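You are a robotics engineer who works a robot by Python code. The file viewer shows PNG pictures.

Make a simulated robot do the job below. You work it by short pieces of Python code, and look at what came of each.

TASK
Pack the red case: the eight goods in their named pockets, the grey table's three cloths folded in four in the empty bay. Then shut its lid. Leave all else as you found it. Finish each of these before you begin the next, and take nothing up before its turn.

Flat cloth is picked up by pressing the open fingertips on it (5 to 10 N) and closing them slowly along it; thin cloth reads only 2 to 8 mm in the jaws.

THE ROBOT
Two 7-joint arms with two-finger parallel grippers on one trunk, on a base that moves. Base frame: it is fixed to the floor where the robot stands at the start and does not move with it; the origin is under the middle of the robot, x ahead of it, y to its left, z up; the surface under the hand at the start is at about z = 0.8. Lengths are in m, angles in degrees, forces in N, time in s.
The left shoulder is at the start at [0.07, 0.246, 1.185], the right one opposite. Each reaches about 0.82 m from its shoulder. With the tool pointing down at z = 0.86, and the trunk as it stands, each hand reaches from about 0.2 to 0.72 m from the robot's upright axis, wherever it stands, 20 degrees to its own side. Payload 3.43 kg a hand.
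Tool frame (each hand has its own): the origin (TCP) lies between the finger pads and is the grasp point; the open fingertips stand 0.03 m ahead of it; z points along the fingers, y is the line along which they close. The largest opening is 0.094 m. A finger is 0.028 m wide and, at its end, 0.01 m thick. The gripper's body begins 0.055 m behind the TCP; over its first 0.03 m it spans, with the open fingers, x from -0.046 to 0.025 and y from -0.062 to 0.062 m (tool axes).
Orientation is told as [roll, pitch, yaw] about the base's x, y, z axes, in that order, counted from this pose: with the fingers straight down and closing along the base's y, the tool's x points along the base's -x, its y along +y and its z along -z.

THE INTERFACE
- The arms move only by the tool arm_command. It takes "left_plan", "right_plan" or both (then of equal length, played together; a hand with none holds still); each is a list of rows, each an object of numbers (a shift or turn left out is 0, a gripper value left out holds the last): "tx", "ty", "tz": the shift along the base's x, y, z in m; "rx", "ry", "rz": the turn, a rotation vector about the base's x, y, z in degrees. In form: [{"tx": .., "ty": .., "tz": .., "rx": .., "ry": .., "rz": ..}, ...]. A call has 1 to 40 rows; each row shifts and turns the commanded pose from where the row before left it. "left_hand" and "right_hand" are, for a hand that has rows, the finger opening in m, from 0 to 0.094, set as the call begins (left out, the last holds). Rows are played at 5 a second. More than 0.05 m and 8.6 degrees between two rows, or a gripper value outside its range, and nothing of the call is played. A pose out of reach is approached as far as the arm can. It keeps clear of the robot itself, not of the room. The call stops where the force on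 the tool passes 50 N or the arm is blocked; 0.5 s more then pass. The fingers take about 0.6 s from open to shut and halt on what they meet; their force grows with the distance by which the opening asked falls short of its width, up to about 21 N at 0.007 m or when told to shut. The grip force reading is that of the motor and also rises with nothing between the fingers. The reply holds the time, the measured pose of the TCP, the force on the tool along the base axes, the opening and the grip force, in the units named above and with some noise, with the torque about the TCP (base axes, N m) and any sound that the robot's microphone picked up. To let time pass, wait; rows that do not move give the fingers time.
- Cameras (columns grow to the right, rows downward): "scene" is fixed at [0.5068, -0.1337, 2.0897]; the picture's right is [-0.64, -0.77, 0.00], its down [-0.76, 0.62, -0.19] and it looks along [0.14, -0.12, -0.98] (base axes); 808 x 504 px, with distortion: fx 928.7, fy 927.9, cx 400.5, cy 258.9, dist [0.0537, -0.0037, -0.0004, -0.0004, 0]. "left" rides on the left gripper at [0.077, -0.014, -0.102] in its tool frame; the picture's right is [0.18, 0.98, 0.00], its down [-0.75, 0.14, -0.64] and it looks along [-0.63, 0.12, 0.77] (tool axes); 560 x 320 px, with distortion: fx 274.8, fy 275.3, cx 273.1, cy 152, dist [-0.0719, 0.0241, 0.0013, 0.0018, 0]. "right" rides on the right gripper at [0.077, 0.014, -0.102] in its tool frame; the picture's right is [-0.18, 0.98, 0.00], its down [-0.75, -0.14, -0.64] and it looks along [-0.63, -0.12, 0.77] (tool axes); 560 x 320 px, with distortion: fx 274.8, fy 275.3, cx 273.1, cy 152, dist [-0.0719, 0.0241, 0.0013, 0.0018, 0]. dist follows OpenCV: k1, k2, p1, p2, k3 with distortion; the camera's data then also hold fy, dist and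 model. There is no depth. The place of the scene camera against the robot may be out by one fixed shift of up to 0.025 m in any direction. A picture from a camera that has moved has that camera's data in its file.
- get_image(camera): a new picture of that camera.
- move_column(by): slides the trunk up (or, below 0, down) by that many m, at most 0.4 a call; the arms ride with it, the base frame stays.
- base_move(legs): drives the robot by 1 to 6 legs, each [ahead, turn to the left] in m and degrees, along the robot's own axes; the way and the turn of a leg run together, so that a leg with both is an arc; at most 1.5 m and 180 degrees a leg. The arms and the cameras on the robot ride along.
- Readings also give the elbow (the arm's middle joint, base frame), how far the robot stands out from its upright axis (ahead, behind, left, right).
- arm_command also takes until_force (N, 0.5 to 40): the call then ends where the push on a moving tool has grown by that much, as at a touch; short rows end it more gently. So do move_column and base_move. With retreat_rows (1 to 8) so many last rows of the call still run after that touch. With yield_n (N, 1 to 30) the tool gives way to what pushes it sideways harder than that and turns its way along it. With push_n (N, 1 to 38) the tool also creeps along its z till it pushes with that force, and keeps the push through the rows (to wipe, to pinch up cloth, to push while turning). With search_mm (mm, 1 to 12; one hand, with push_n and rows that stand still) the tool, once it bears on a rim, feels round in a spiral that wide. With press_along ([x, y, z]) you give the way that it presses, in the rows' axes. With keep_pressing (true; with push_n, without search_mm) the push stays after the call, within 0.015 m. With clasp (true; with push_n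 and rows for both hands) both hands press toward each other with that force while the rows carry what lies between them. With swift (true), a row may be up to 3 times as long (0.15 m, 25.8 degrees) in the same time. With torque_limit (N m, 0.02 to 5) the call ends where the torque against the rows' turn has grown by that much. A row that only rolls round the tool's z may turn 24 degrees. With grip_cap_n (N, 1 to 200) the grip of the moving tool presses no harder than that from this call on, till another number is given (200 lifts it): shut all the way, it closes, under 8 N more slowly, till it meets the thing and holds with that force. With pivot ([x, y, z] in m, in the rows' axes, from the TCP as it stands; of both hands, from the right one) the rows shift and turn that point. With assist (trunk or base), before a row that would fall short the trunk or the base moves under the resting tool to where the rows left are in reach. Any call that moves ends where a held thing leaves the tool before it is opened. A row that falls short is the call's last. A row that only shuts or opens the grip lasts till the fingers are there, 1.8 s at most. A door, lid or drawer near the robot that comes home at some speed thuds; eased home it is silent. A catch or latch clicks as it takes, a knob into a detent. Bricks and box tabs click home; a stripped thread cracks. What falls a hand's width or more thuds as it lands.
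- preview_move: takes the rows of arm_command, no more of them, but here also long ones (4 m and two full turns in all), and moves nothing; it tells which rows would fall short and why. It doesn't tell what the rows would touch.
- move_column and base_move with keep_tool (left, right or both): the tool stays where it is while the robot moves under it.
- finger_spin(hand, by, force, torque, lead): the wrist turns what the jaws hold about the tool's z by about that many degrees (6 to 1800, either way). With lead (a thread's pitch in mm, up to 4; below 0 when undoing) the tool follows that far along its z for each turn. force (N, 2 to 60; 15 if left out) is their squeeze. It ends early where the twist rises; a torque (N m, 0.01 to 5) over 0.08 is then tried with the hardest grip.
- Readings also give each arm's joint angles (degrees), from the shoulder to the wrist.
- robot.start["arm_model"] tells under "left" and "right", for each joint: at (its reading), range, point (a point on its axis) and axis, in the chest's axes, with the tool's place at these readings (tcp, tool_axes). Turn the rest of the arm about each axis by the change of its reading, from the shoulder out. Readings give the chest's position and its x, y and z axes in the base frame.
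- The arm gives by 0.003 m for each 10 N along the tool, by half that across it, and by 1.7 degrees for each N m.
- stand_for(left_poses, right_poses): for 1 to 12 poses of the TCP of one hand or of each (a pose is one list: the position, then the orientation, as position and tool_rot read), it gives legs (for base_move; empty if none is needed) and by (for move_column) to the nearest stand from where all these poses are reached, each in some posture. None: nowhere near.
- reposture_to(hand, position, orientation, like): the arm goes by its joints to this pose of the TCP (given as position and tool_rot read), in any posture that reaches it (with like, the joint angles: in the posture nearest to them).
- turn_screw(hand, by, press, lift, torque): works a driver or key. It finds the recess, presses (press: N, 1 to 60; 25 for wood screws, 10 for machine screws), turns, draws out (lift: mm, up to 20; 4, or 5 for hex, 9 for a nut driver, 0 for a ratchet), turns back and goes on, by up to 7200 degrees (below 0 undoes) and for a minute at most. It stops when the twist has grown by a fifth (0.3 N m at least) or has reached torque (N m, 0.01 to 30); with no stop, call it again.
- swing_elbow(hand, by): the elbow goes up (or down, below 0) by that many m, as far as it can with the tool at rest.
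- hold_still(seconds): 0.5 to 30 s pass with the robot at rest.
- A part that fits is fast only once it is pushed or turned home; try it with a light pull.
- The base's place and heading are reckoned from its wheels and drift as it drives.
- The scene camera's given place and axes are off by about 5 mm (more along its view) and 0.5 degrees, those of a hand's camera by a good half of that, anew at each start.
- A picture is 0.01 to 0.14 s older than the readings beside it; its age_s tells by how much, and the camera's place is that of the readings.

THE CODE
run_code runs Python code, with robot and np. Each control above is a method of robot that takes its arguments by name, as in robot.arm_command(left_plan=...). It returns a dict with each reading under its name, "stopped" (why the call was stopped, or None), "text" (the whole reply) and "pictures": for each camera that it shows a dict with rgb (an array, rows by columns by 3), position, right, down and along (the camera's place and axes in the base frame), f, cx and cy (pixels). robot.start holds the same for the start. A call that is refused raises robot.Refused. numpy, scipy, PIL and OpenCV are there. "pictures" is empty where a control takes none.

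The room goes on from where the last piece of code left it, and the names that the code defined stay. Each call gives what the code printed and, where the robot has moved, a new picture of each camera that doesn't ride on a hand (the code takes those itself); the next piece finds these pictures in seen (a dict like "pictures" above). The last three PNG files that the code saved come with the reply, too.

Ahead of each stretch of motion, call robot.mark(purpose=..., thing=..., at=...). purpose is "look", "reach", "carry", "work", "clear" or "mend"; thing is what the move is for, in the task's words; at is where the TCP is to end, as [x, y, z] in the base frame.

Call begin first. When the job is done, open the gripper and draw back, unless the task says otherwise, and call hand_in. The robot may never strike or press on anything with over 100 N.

Request:
begin()

```text
The code runs in /workdir/runs/start0.
time_s: 0.0
left_position: [0.5315, -0.0048, 1.1713]
left_tool_rot: [0.0, 0.0, 0.0]
left_ft_force: [0.0, 0.0, 0.0]
left_wrist_torque: [0.0, 0.0, 0.0]
left_grip_width: 0.094
left_grip_force: 0.1
left_joint angles: [143.0, -7.7, 36.3, 66.9, 12.4, -94.3, 65.5]
left_elbow: [0.26, 0.19, 1.398]
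right_position: [0.3676, -0.3107, 1.0551]
right_tool_rot: [-0.1, -0.2, 0.0]
right_ft_force: [0.0, 0.0, 0.0]
right_wrist_torque: [0.0, 0.0, 0.0]
right_grip_width: 0.094
right_grip_force: 0.0
right_joint angles: [169.5, -18.8, -19.1, 132.3, 44.0, -55.1, -22.7]
right_elbow: [0.148, -0.162, 1.453]
trunk travel left (down, up): [-0.765, 0.075]
robot x, y, heading: [0.0011, -0.0019, -0.3]
stands out: [0.59, 0.27, 0.31, 0.37]
chest position: [0.0002, -0.0001, 1.1851]
chest axes: [[1.0, 0.0, -0.0001], [0.0, 1.0, 0.0001], [0.0001, -0.0001, 1.0]]
at 0 s; pictures: scene
```

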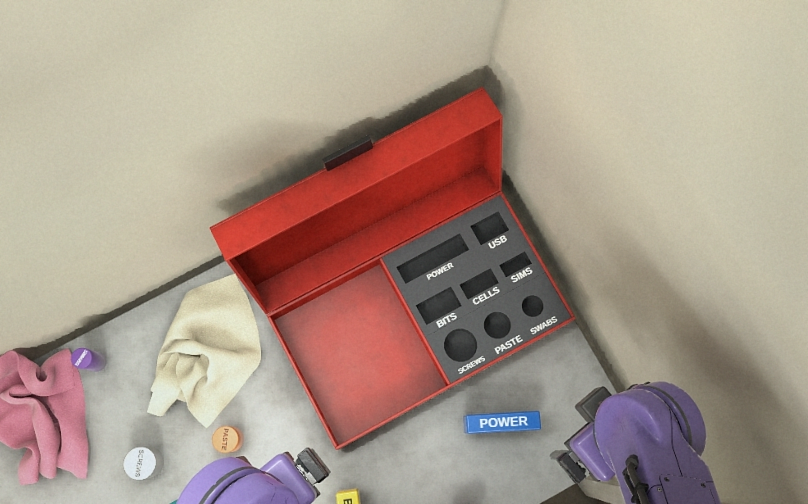

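```python
from PIL import Image
import cv2, json
def save(p,name,scale=1):
    im=Image.fromarray(np.asarray(p['rgb']).astype(np.uint8))
    if scale!=1: im=im.resize((int(im.width*scale),int(im.height*scale)),Image.LANCZOS)
    im.save(name)
for k,v in robot.start.items():
    if k=='pictures':
        for c,p in v.items(): print(c,{a:b for a,b in p.items() if a!='rgb'})
    else: print(k,v)
L=robot.get_image(camera='left'); R=robot.get_image(camera='right')
print(L.keys())
pl=L['pictures']['left']; pr=R['pictures']['right']
print({a:b for a,b in pl.items() if a!='rgb'})
print({a:b for a,b in pr.items() if a!='rgb'})
save(pl,'l.png',2); save(pr,'r.png',2)
ps=robot.get_image(camera='scene')['pictures']['scene']; save(ps,'s.png',2)
```

```text
stopped None
text time_s: 0.0
left_position: [0.5315, -0.0048, 1.1713]
left_tool_rot: [0.0, 0.0, 0.0]
left_ft_force: [0.0, 0.0, 0.0]
left_wrist_torque: [0.0, 0.0, 0.0]
left_grip_width: 0.094
left_grip_force: 0.1
left_joint angles: [143.0, -7.7, 36.3, 66.9, 12.4, -94.3, 65.5]
left_elbow: [0.26, 0.19, 1.398]
right_position: [0.3676, -0.3107, 1.0551]
right_tool_rot: [-0.1, -0.2, 0.0]
right_ft_force: [0.0, 0.0, 0.0]
right_wrist_torque: [0.0, 0.0, 0.0]
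right_grip_width: 0.094
right_grip_force: 0.0
right_joint angles: [169.5, -18.8, -19.1, 132.3, 44.0, -55.1, -22.7]
right_elbow: [0.148, -0.162, 1.453]
trunk travel left (down, up): [-0.765, 0.075]
robot x, y, heading: [0.0011, -0.0019, -0.3]
stands out: [0.59, 0.27, 0.31, 0.37]
chest position: [0.0002, -0.0001, 1.1851]
chest axes: [[1.0, 0.0, -0.0001], [0.0, 1.0, 0.0001], [0.0001, -0.0001, 1.0]]
time_s 0.0
left_position [0.5315, -0.0048, 1.1713]
left_tool_rot [0.0, 0.0, 0.0]
left_ft_force [0.0, 0.0, 0.0]
left_wrist_torque [0.0, 0.0, 0.0]
left_grip_width 0.094
left_grip_force 0.1
left_joint angles [143.0, -7.7, 36.3, 66.9, 12.4, -94.3, 65.5]
left_elbow [0.26, 0.19, 1.398]
right_position [0.3676, -0.3107, 1.0551]
right_tool_rot [-0.1, -0.2, 0.0]
right_ft_force [0.0, 0.0, 0.0]
right_wrist_torque [0.0, 0.0, 0.0]
right_grip_width 0.094
right_grip_force 0.0
right_joint angles [169.5, -18.8, -19.1, 132.3, 44.0, -55.1, -22.7]
right_elbow [0.148, -0.162, 1.453]
trunk travel left (down, up) [-0.765, 0.075]
robot x, y, heading [0.0011, -0.0019, -0.3]
stands out [0.59, 0.27, 0.31, 0.37]
chest position [0.0002, -0.0001, 1.1851]
chest axes [[1.0, 0.0, -0.0001], [0.0, 1.0, 0.0001], [0.0001, -0.0001, 1.0]]
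scene {'position': array([ 0.5068, -0.1337,  2.0897]), 'right': array([-0.6357, -0.7719,  0.    ]), 'down': array([-0.7585,  0.6246, -0.1858]), 'along': array([ 0.1434, -0.1181, -0.9826]), 'f': 928.7, 'cx': 400.5, 'cy': 258.9, 'fy': 927.9, 'dist': array([ 0.0537, -0.0037, -0.0004, -0.0004,  0.    ]), 'model': 'radial', 'age_s': 0.029}
right {'position': array([ 0.2895, -0.2957,  1.1562]), 'right': array([ 0.1839,  0.983 , -0.0015]), 'down': array([ 0.7519, -0.1397,  0.6442]), 'along': array([ 0.6331, -0.1196, -0.7648]), 'f': 274.8, 'cx': 273.1, 'cy': 152.0, 'fy': 275.3, 'dist': array([-0.0719,  0.0241,  0.0013,  0.0018,  0.    ]), 'model': 'radial', 'age_s': 0.028}
left {'position': array([ 0.4547, -0.0189,  1.2719]), 'right': array([-1.842e-01,  9.829e-01, -4.000e-04]), 'down': array([0.754 , 0.1416, 0.6414]), 'along': array([ 0.6304,  0.1179, -0.7672]), 'f': 274.8, 'cx': 273.1, 'cy': 152.0, 'fy': 275.3, 'dist': array([-0.0719,  0.0241,  0.0013,  0.0018,  0.    ]), 'model': 'radial', 'age_s': 0.027}
arm_model {'left': {'at': [143.01, -7.7, 36.29, 66.87, 12.38, -94.34, 65.47], 'range': [[-66.0, 170.0], [-23.0, 147.0], [-147.0, 147.0], [2.0, 144.0], [-164.0, 164.0], [-164.0, 164.0], [-172.0, 172.0]], 'point': [[0.0698, 0.1772, 0.0001], [0.0698, 0.2464, 0.0001], [0.1216, 0.2347, 0.0688], [0.2601, 0.1902, 0.213], [0.3532, 0.13, 0.2203], [0.5311, -0.0046, 0.1764], [0.5312, -0.0046, 0.1214]], 'axis': [[0.0, -1.0, 0.0001], [-0.7988, 0.0, 0.6015], [-0.5961, 0.1339, -0.7917], [0.5378, 0.7987, -0.2699], [-0.7825, 0.592, 0.193], [-0.7879, -0.3595, 0.4999], [-0.0003, 0.0001, 1.0]], 'slides': [False, False, False, False, False, False, False], 'tcp': [0.5312, -0.0046, -0.0136], 'tool_axes': [[-1.0, 0.0, -0.0003], [0.0, 1.0, -0.0001], [0.0003, -0.0001, -1.0]]}, 'right': {'at': [169.47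, -18.85, -19.09, 132.26, 43.95, -55.09, -22.74], 'range': [[-66.0, 170.0], [-23.0, 147.0], [-147.0, 147.0], [2.0, 144.0], [-164.0, 164.0], [-164.0, 164.0], [-172.0, 172.0]], 'point': [[0.0698, -0.177, 0.0001], [0.0698, -0.2462, 0.0001], [0.0849, -0.2181, 0.0809], [0.148, -0.1618, 0.2675], [0.2334, -0.2087, 0.2141], [0.3666, -0.3102, 0.0602], [0.3668, -0.3103, 0.0052]], 'axis': [[0.0, -1.0, 0.0001], [0.9832, 0.0, -0.1826], [0.1728, 0.3231, 0.9304], [0.2658, 0.8943, -0.36], [0.5857, -0.4464, -0.6765], [-0.3329, -0.7994, -0.5001], [0.0036, -0.0016, -1.0]], 'slides': [False, False, False, False, False, False, False], 'tcp': [0.3673, -0.3105, -0.1298], 'tool_axes': [[-1.0, 0.0001, -0.0036], [0.0001, 1.0, -0.0016], [0.0036, -0.0016, -1.0]]}}
dict_keys(['stopped', 'text', 'taken', 'pictures'])
{'position': array([ 0.4547, -0.0189,  1.2719]), 'right': array([-1.842e-01,  9.829e-01, -4.000e-04]), 'down': array([0.754 , 0.1416, 0.6414]), 'along': array([ 0.6304,  0.1179, -0.7672]), 'f': 274.8, 'cx': 273.1, 'cy': 152.0, 'fy': 275.3, 'dist': array([-0.0719,  0.0241,  0.0013,  0.0018,  0.    ]), 'model': 'radial', 'age_s': 0.027}
{'position': array([ 0.2895, -0.2957,  1.1562]), 'right': array([ 0.1839,  0.983 , -0.0015]), 'down': array([ 0.7519, -0.1397,  0.6442]), 'along': array([ 0.6331, -0.1196, -0.7648]), 'f': 274.8, 'cx': 273.1, 'cy': 152.0, 'fy': 275.3, 'dist': array([-0.0719,  0.0241,  0.0013,  0.0018,  0.    ]), 'model': 'radial', 'age_s': 0.028}
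at 0 s; pictures: l.png, r.png, s.png
```

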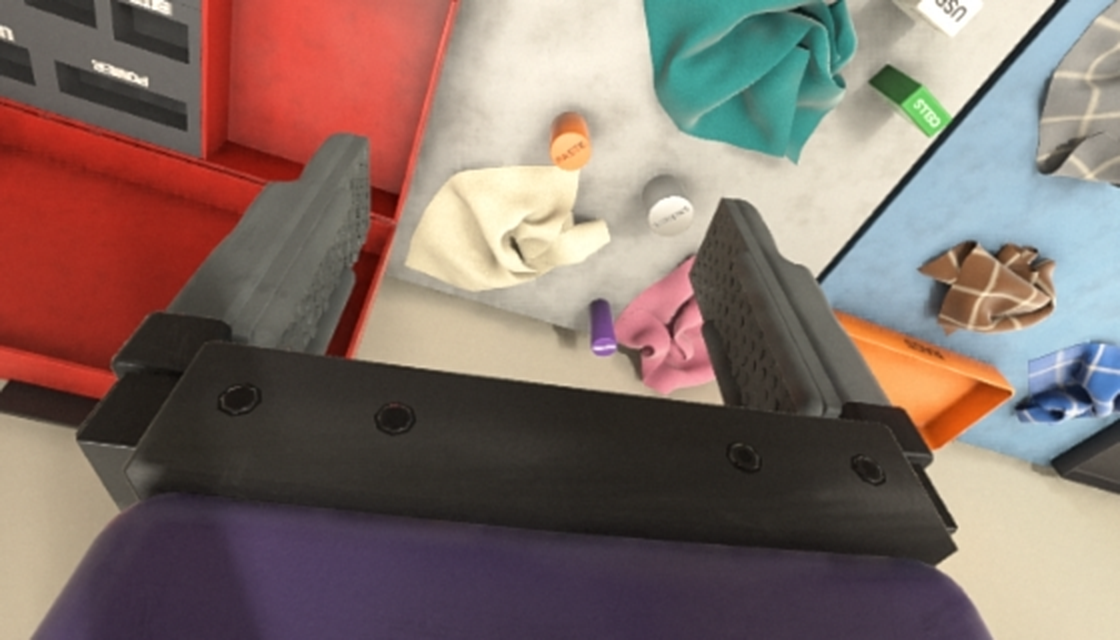

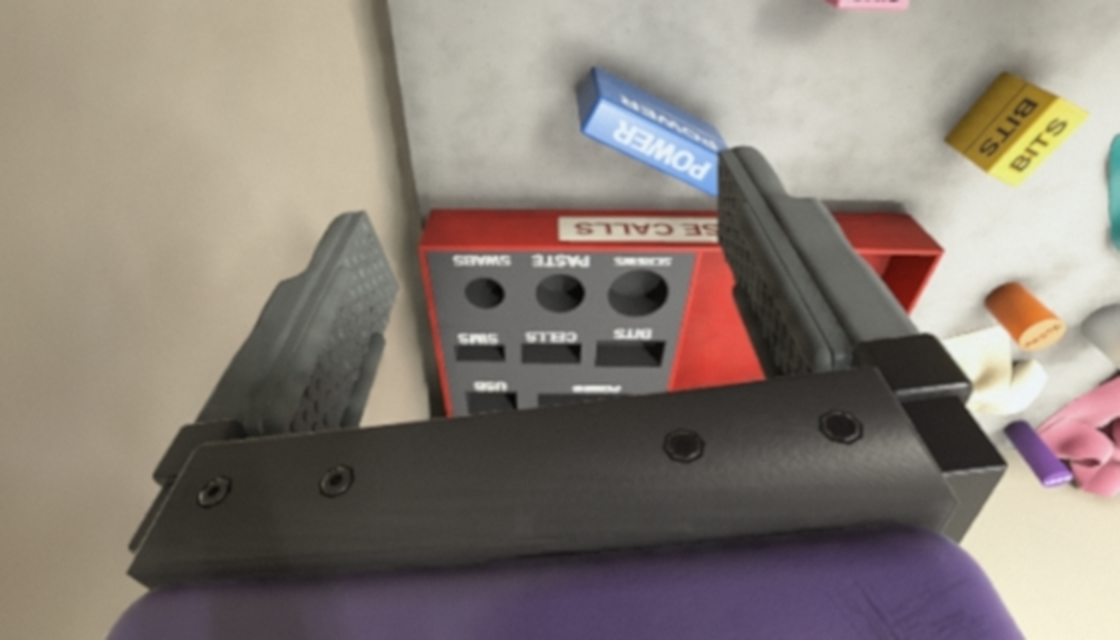

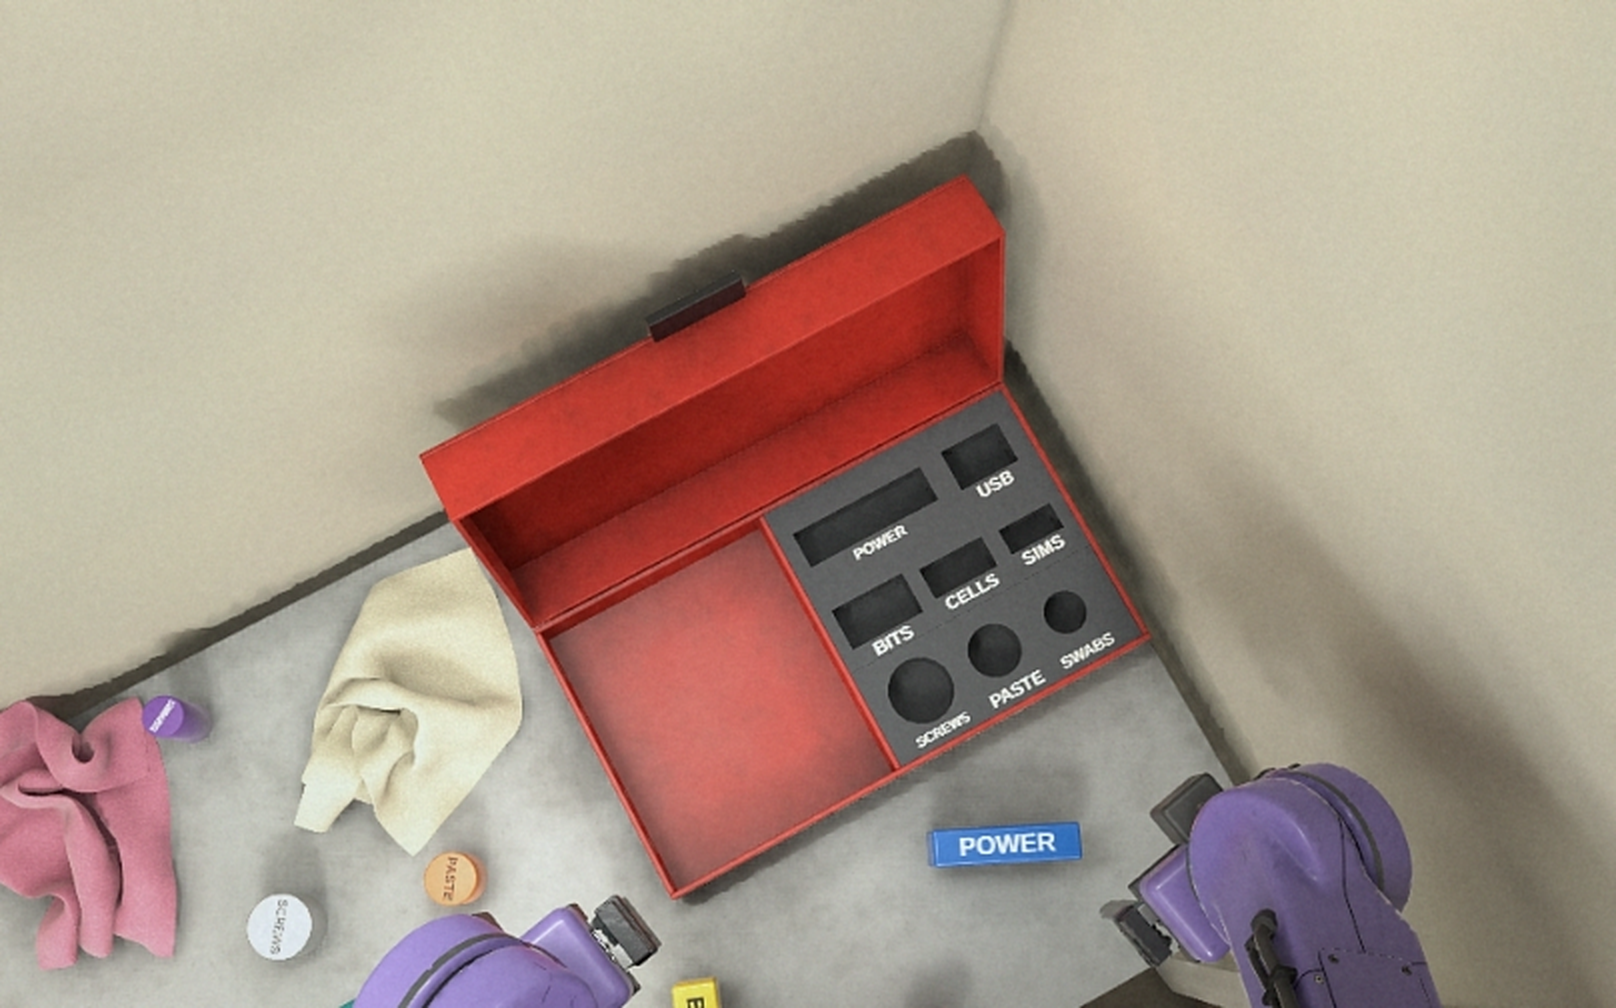

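```python
def K_of(p): return np.array([[p['f'],0,p['cx']],[0,p.get('fy',p['f']),p['cy']],[0,0,1.]])
def Rm(p): 
    M=np.array([p['right'],p['down'],p['along']],float)
    u,s,vt=np.linalg.svd(M); return u@vt
def ray(p,uv):
    uv=np.array(uv,float).reshape(-1,1,2)
    n=cv2.undistortPointsIter(uv,K_of(p),np.array(p['dist'],float),None,None,(cv2.TERM_CRITERIA_COUNT|cv2.TERM_CRITERIA_EPS,50,1e-9)).reshape(-1,2)
    d=np.c_[n,np.ones(len(n))]@Rm(p)
    return d/np.linalg.norm(d,axis=1)[:,None]
def onz(p,uv,z):
    d=ray(p,uv); o=np.array(p['position'])
    t=(z-o[2])/d[:,2]
    r=o+d*t[:,None]
    return r[0] if np.ndim(uv)==1 else r
def proj(p,P):
    P=np.array(P,float); sh=P.shape[:-1]
    c=(P.reshape(-1,3)-np.array(p['position']))@Rm(p).T
    z=np.where(c[:,2]>1e-3,c[:,2],np.nan)
    x=c[:,0]/z;y=c[:,1]/z;r2=x*x+y*y
    k1,k2,p1,p2,k3=p['dist']
    f=1+k1*r2+k2*r2*r2+k3*r2**3
    xd=x*f+2*p1*x*y+p2*(r2+2*x*x); yd=y*f+p1*(r2+2*y*y)+2*p2*x*y
    uv=np.c_[xd*p['f']+p['cx'],yd*p.get('fy',p['f'])+p['cy']]
    uv[r2>3]=np.nan
    return uv.reshape(*sh,2)
def tri(obs):
    A=np.zeros((3,3));b=np.zeros(3);rs=[]
    for p,uv in obs:
        d=ray(p,uv)[0];o=np.array(p['position']);M=np.eye(3)-np.outer(d,d);A+=M;b+=M@o;rs.append((M,o))
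    X=np.linalg.solve(A,b)
    return X,[round(float(np.linalg.norm(M@(X-o))),4) for M,o in rs]
def ortho(p,z,xr,yr,res=0.001,grid=0.05,name=None):
    # up = +x, left = +y
    xs=np.arange(xr[1],xr[0],-res); ys=np.arange(yr[1],yr[0],-res)
    X,Y=np.meshgrid(xs,ys,indexing='ij')
    uv=proj(p,np.stack([X,Y,np.full_like(X,z)],-1)); uv=np.nan_to_num(uv,nan=-10).astype(np.float32)
    im=cv2.remap(np.asarray(p['rgb']).astype(np.uint8),uv[...,0],uv[...,1],cv2.INTER_CUBIC)
    im=np.ascontiguousarray(im)
    if grid:
        ov=im.copy()
        for g in np.arange(np.ceil(xr[0]/grid)*grid,xr[1],grid):
            r=int(round((xr[1]-g)/res)); cv2.line(ov,(0,r),(im.shape[1],r),(0,255,255),1)
        for g in np.arange(np.ceil(yr[0]/grid)*grid,yr[1],grid):
            c=int(round((yr[1]-g)/res)); cv2.line(ov,(c,0),(c,im.shape[0]),(0,255,255),1)
        im=cv2.addWeighted(im,0.75,ov,0.25,0)
        for g in np.arange(np.ceil(xr[0]/grid)*grid,xr[1],grid):
            r=int(round((xr[1]-g)/res)); cv2.putText(im,'%.2f'%g,(2,r-2),0,0.4,(0,0,255),1,cv2.LINE_AA)
        for g in np.arange(np.ceil(yr[0]/grid)*grid,yr[1],grid):
            c=int(round((yr[1]-g)/res)); cv2.putText(im,'%.2f'%g,(c-15,12),0,0.4,(0,0,255),1,cv2.LINE_AA)
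    if name: Image.fromarray(im).save(name)
    return im
pl0,pr0,ps0=pl,pr,ps
ortho(ps,0.8,(0.2,1.2),(-0.6,0.8),0.001,name='os.png')
ortho(pl,0.8,(0.2,1.3),(-0.4,1.2),0.001,name='ol.png')
ortho(pr,0.8,(0.2,1.2),(-0.6,0.8),0.001,name='or.png');
```

```text
at 0 s; pictures: os.png, ol.png, or.png
```

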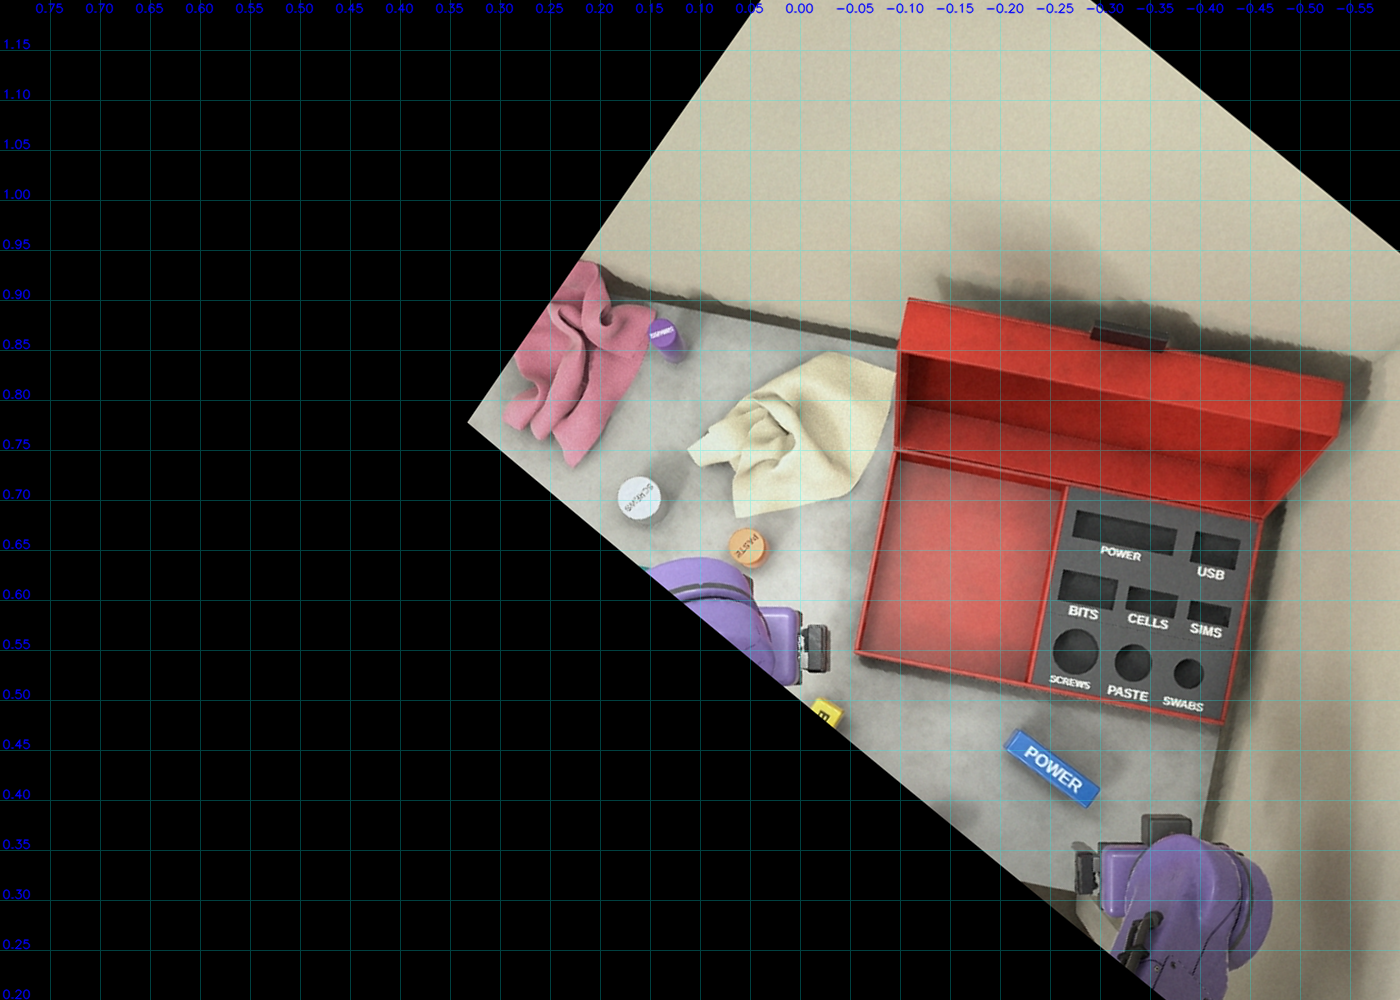

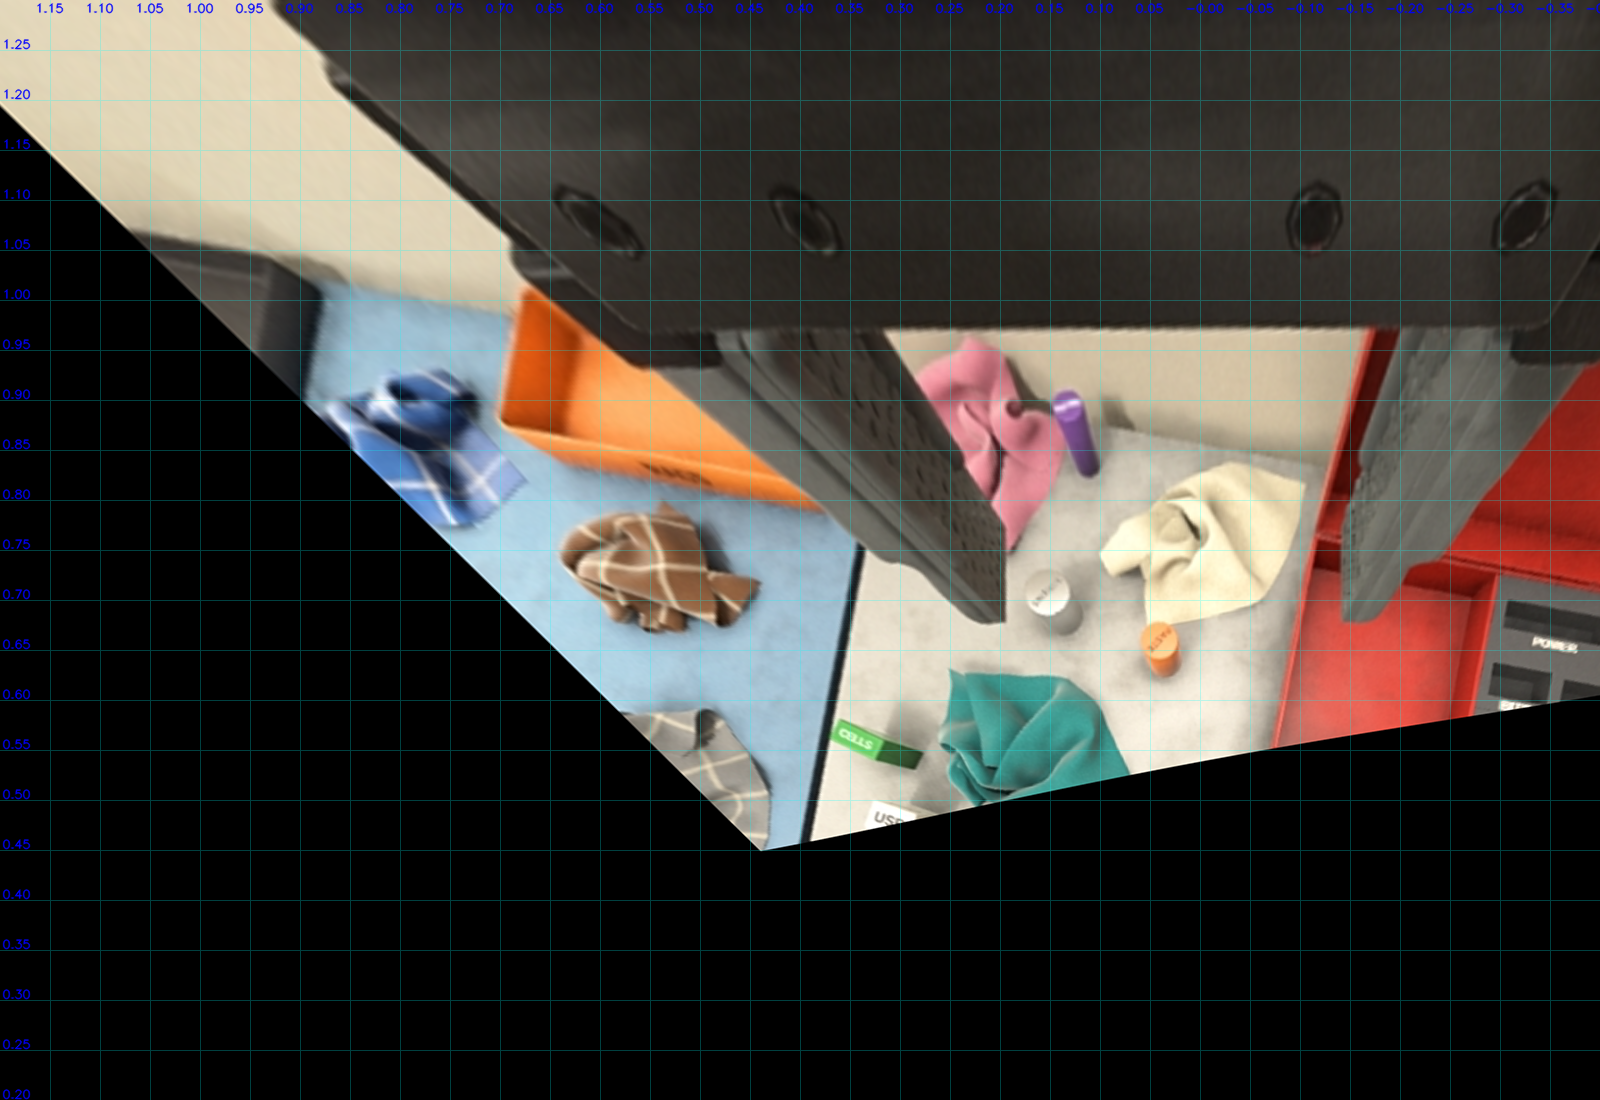

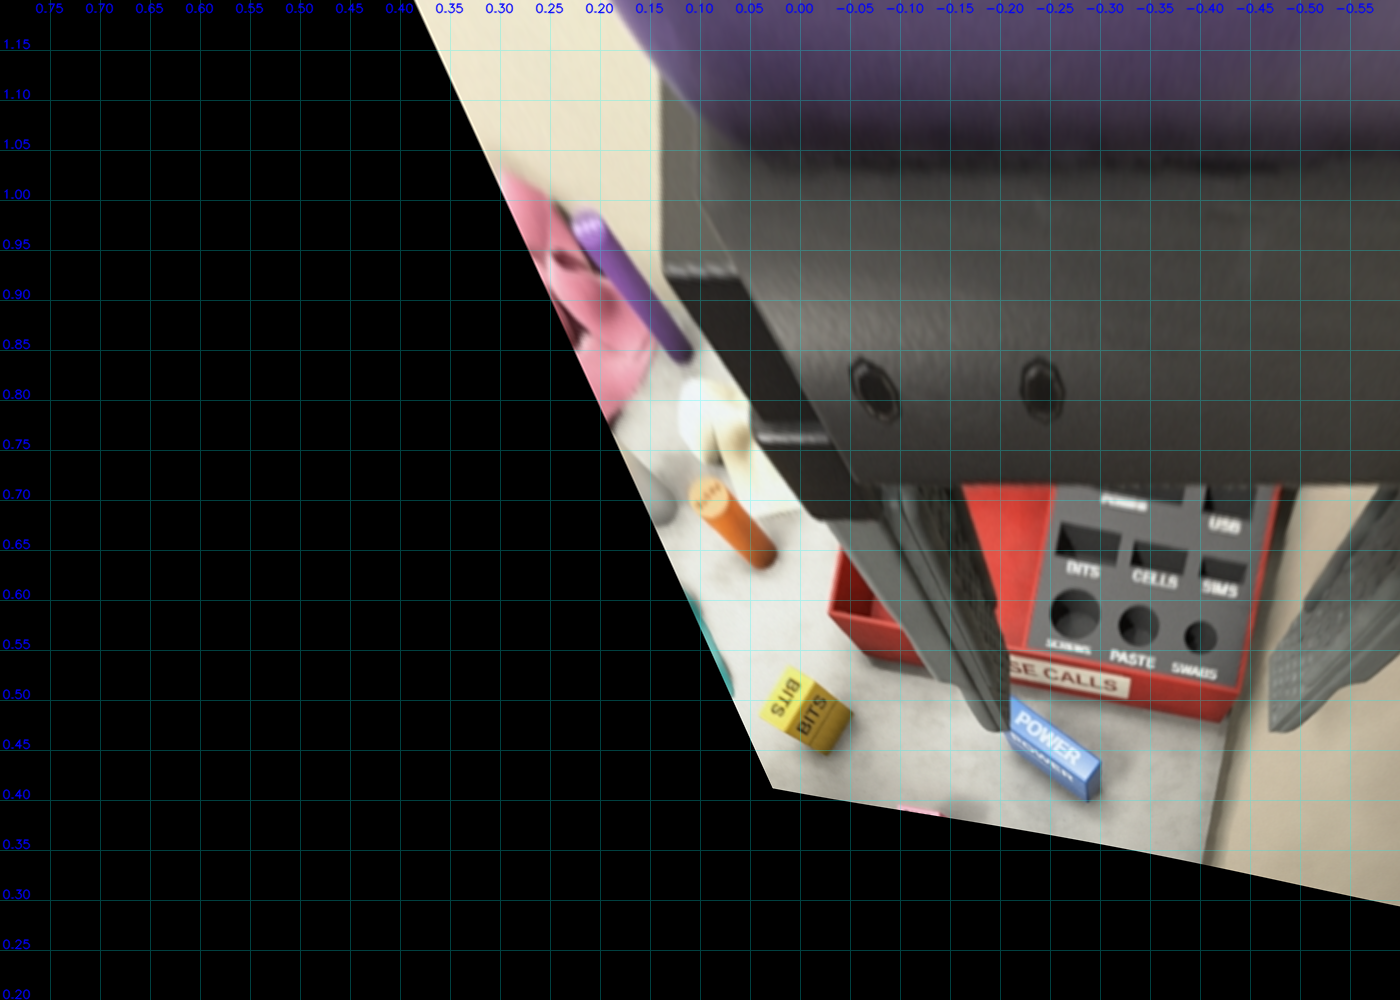

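```python
def grab(cam,n=4):
    ps_=[robot.get_image(camera=cam)['pictures'][cam] for i in range(n)]
    p=dict(ps_[-1]); p['rgb']=np.mean([np.asarray(q['rgb'],float) for q in ps_],0).round().astype(np.uint8)
    return p
def zoom(p,box,s,name,step=10,flip=False,pts=None,gamma=1.0):
    x0,y0,x1,y1=box
    im=np.asarray(p['rgb']).astype(np.uint8)
    if gamma!=1: im=(255*(im/255.)**gamma).astype(np.uint8)
    W,H=int((x1-x0)*s),int((y1-y0)*s)
    M=np.array([[1/s,0,x0],[0,1/s,y0]],float)
    z=cv2.warpAffine(im,M,(W,H),flags=cv2.INTER_CUBIC|cv2.WARP_INVERSE_MAP)
    if step:
        for g in range(int(np.ceil(x0/step))*step,int(x1),step):
            c=int(round((g-x0)*s)); cv2.line(z,(c,0),(c,8),(0,255,255),1); cv2.putText(z,str(g),(c-12,20),0,0.38,(0,255,255),1,cv2.LINE_AA)
        for g in range(int(np.ceil(y0/step))*step,int(y1),step):
            c=int(round((g-y0)*s)); cv2.line(z,(0,c),(8,c),(0,255,255),1); cv2.putText(z,str(g),(10,c+4),0,0.38,(0,255,255),1,cv2.LINE_AA)
    if pts is not None:
        for u,v in np.array(pts).reshape(-1,2):
            if np.isfinite(u): cv2.circle(z,(int(round((u-x0)*s)),int(round((v-y0)*s))),2,(0,255,0),-1)
    if name: Image.fromarray(z).save(name)
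    return z
ps0=grab('scene',6); pl0=grab('left',6); pr0=grab('right',6)
zoom(ps0,(370,180,590,400),5,'a.png',gamma=0.7)
zoom(pr0,(200,90,380,220),7,'b.png',gamma=0.7)
zoom(pl0,(0,0,240,140),6,'c.png',gamma=0.7);
```

```text
at 0 s; pictures: a.png, b.png, c.png
```

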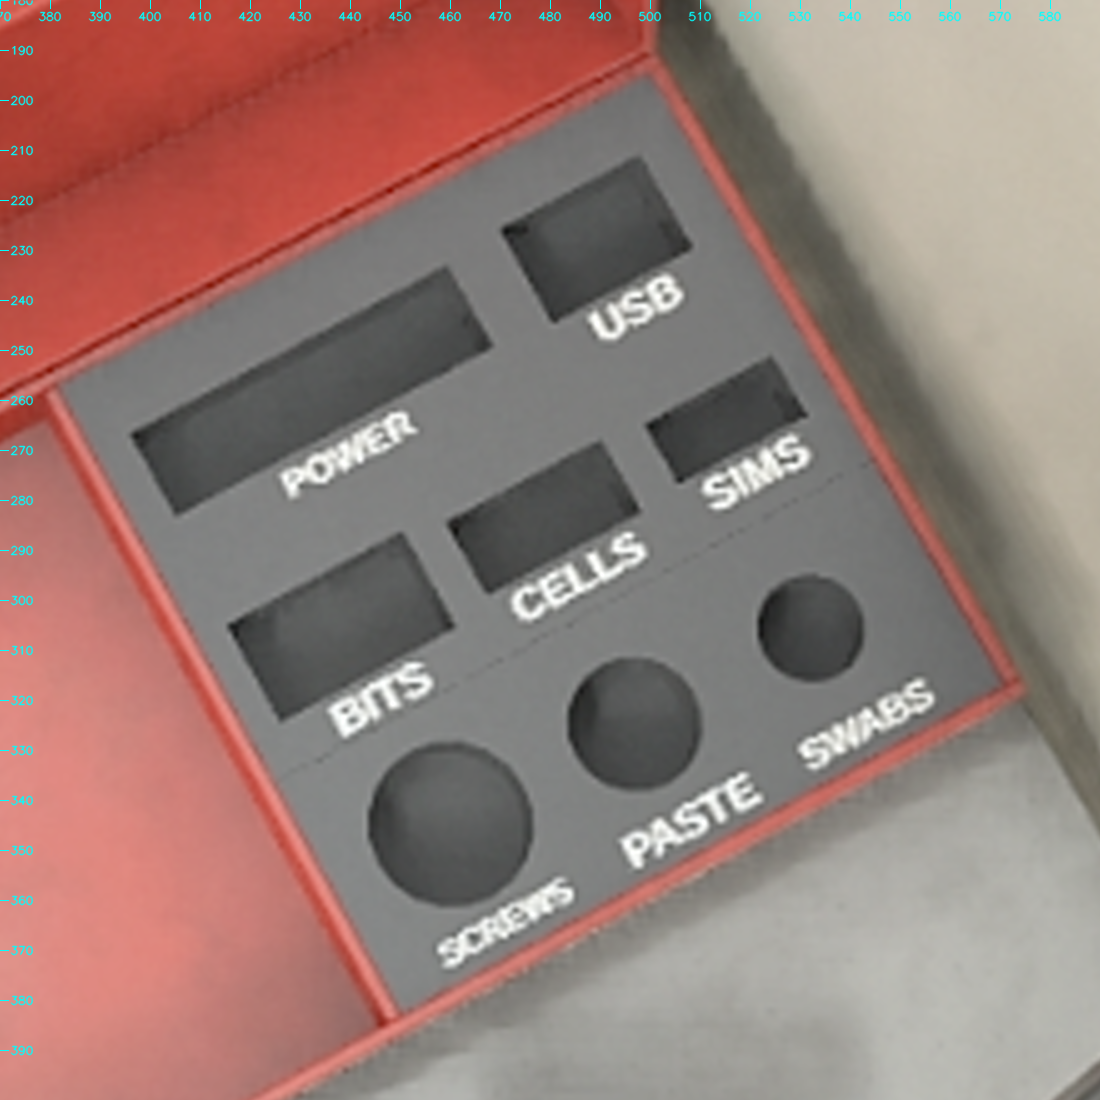

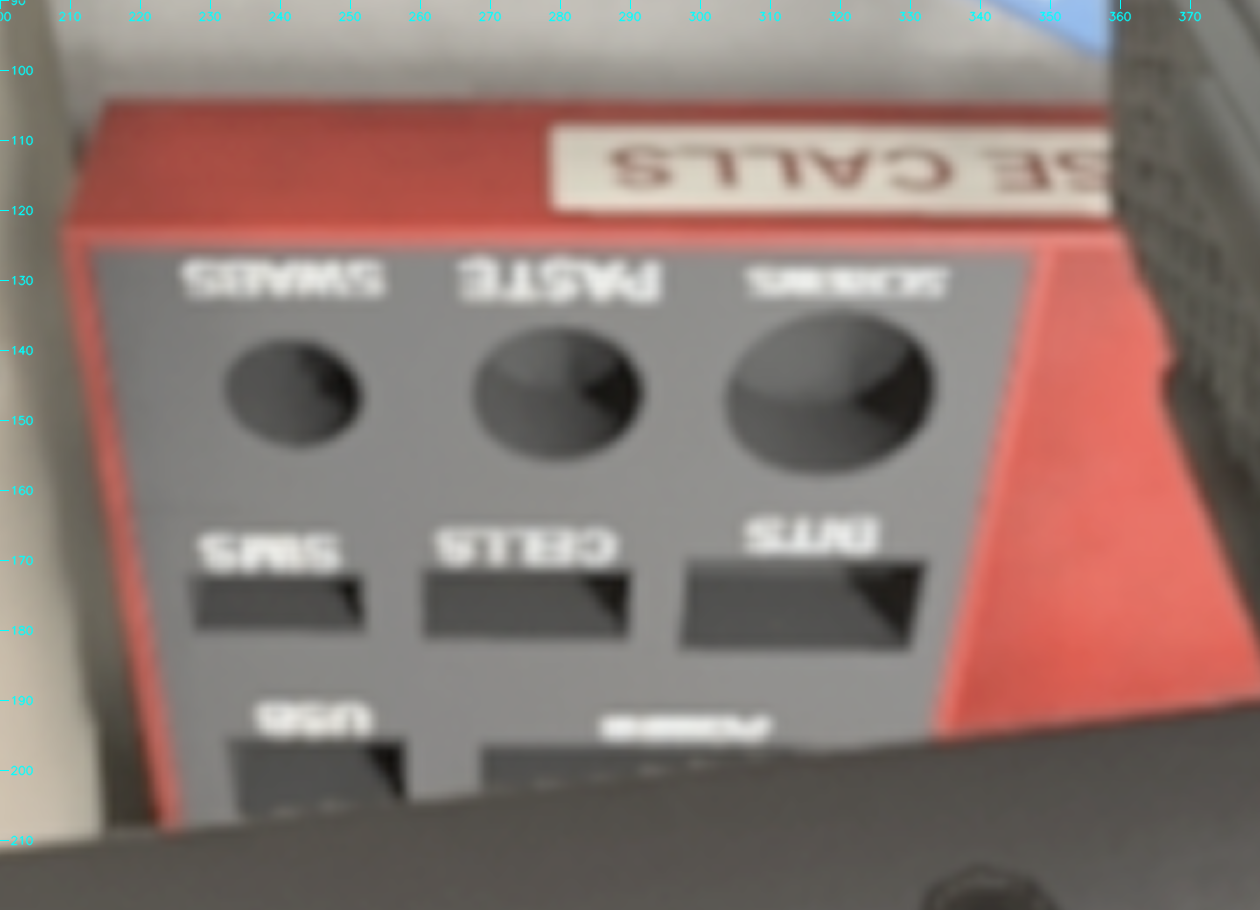

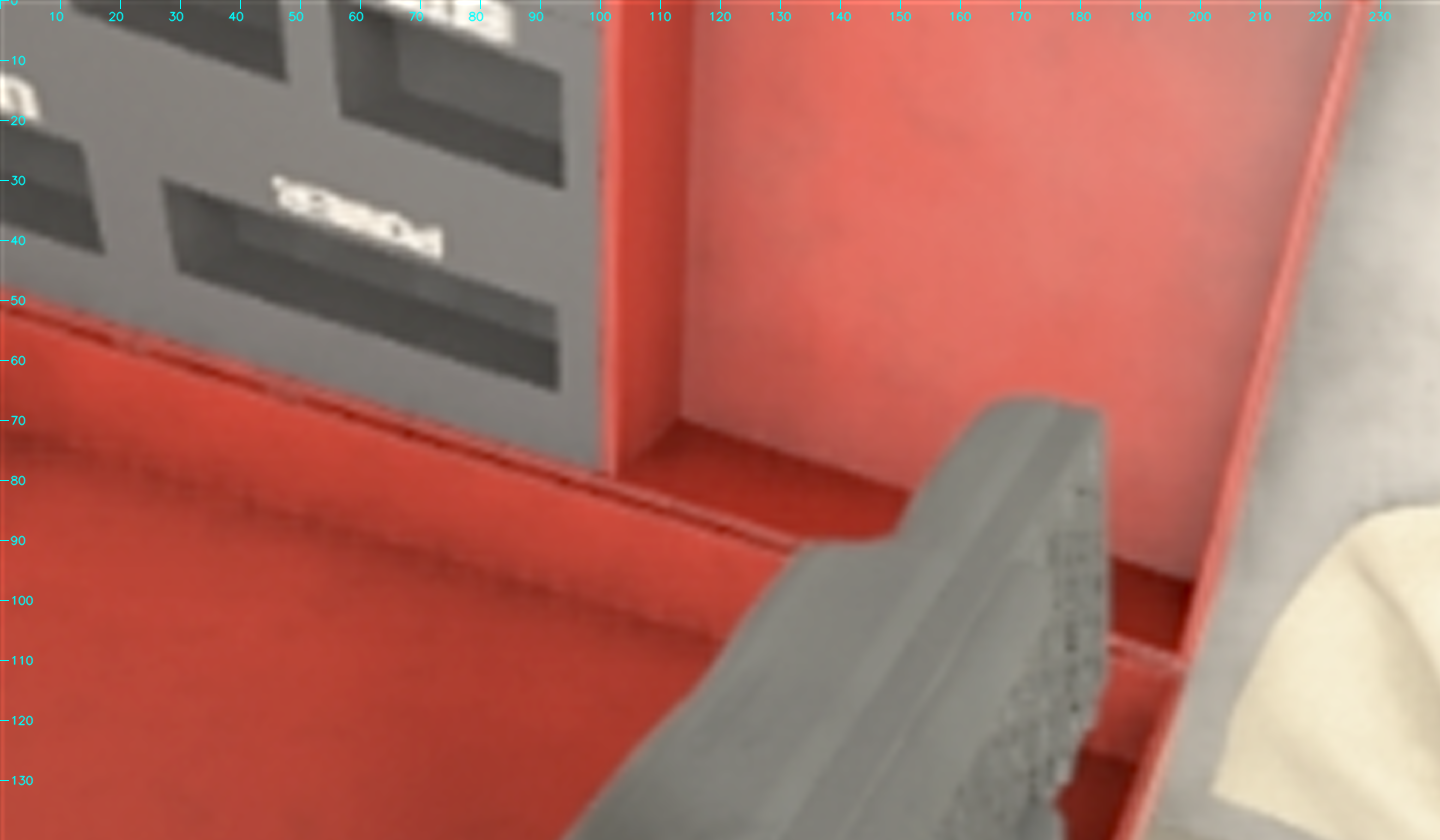

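```python
zoom(ps0,(50,320,400,504),4,'a.png')
zoom(pr0,(270,0,560,260),4.5,'b.png')
zoom(pl0,(190,0,500,210),4.5,'c.png');
```

```text
at 0 s; pictures: a.png, b.png, c.png
```

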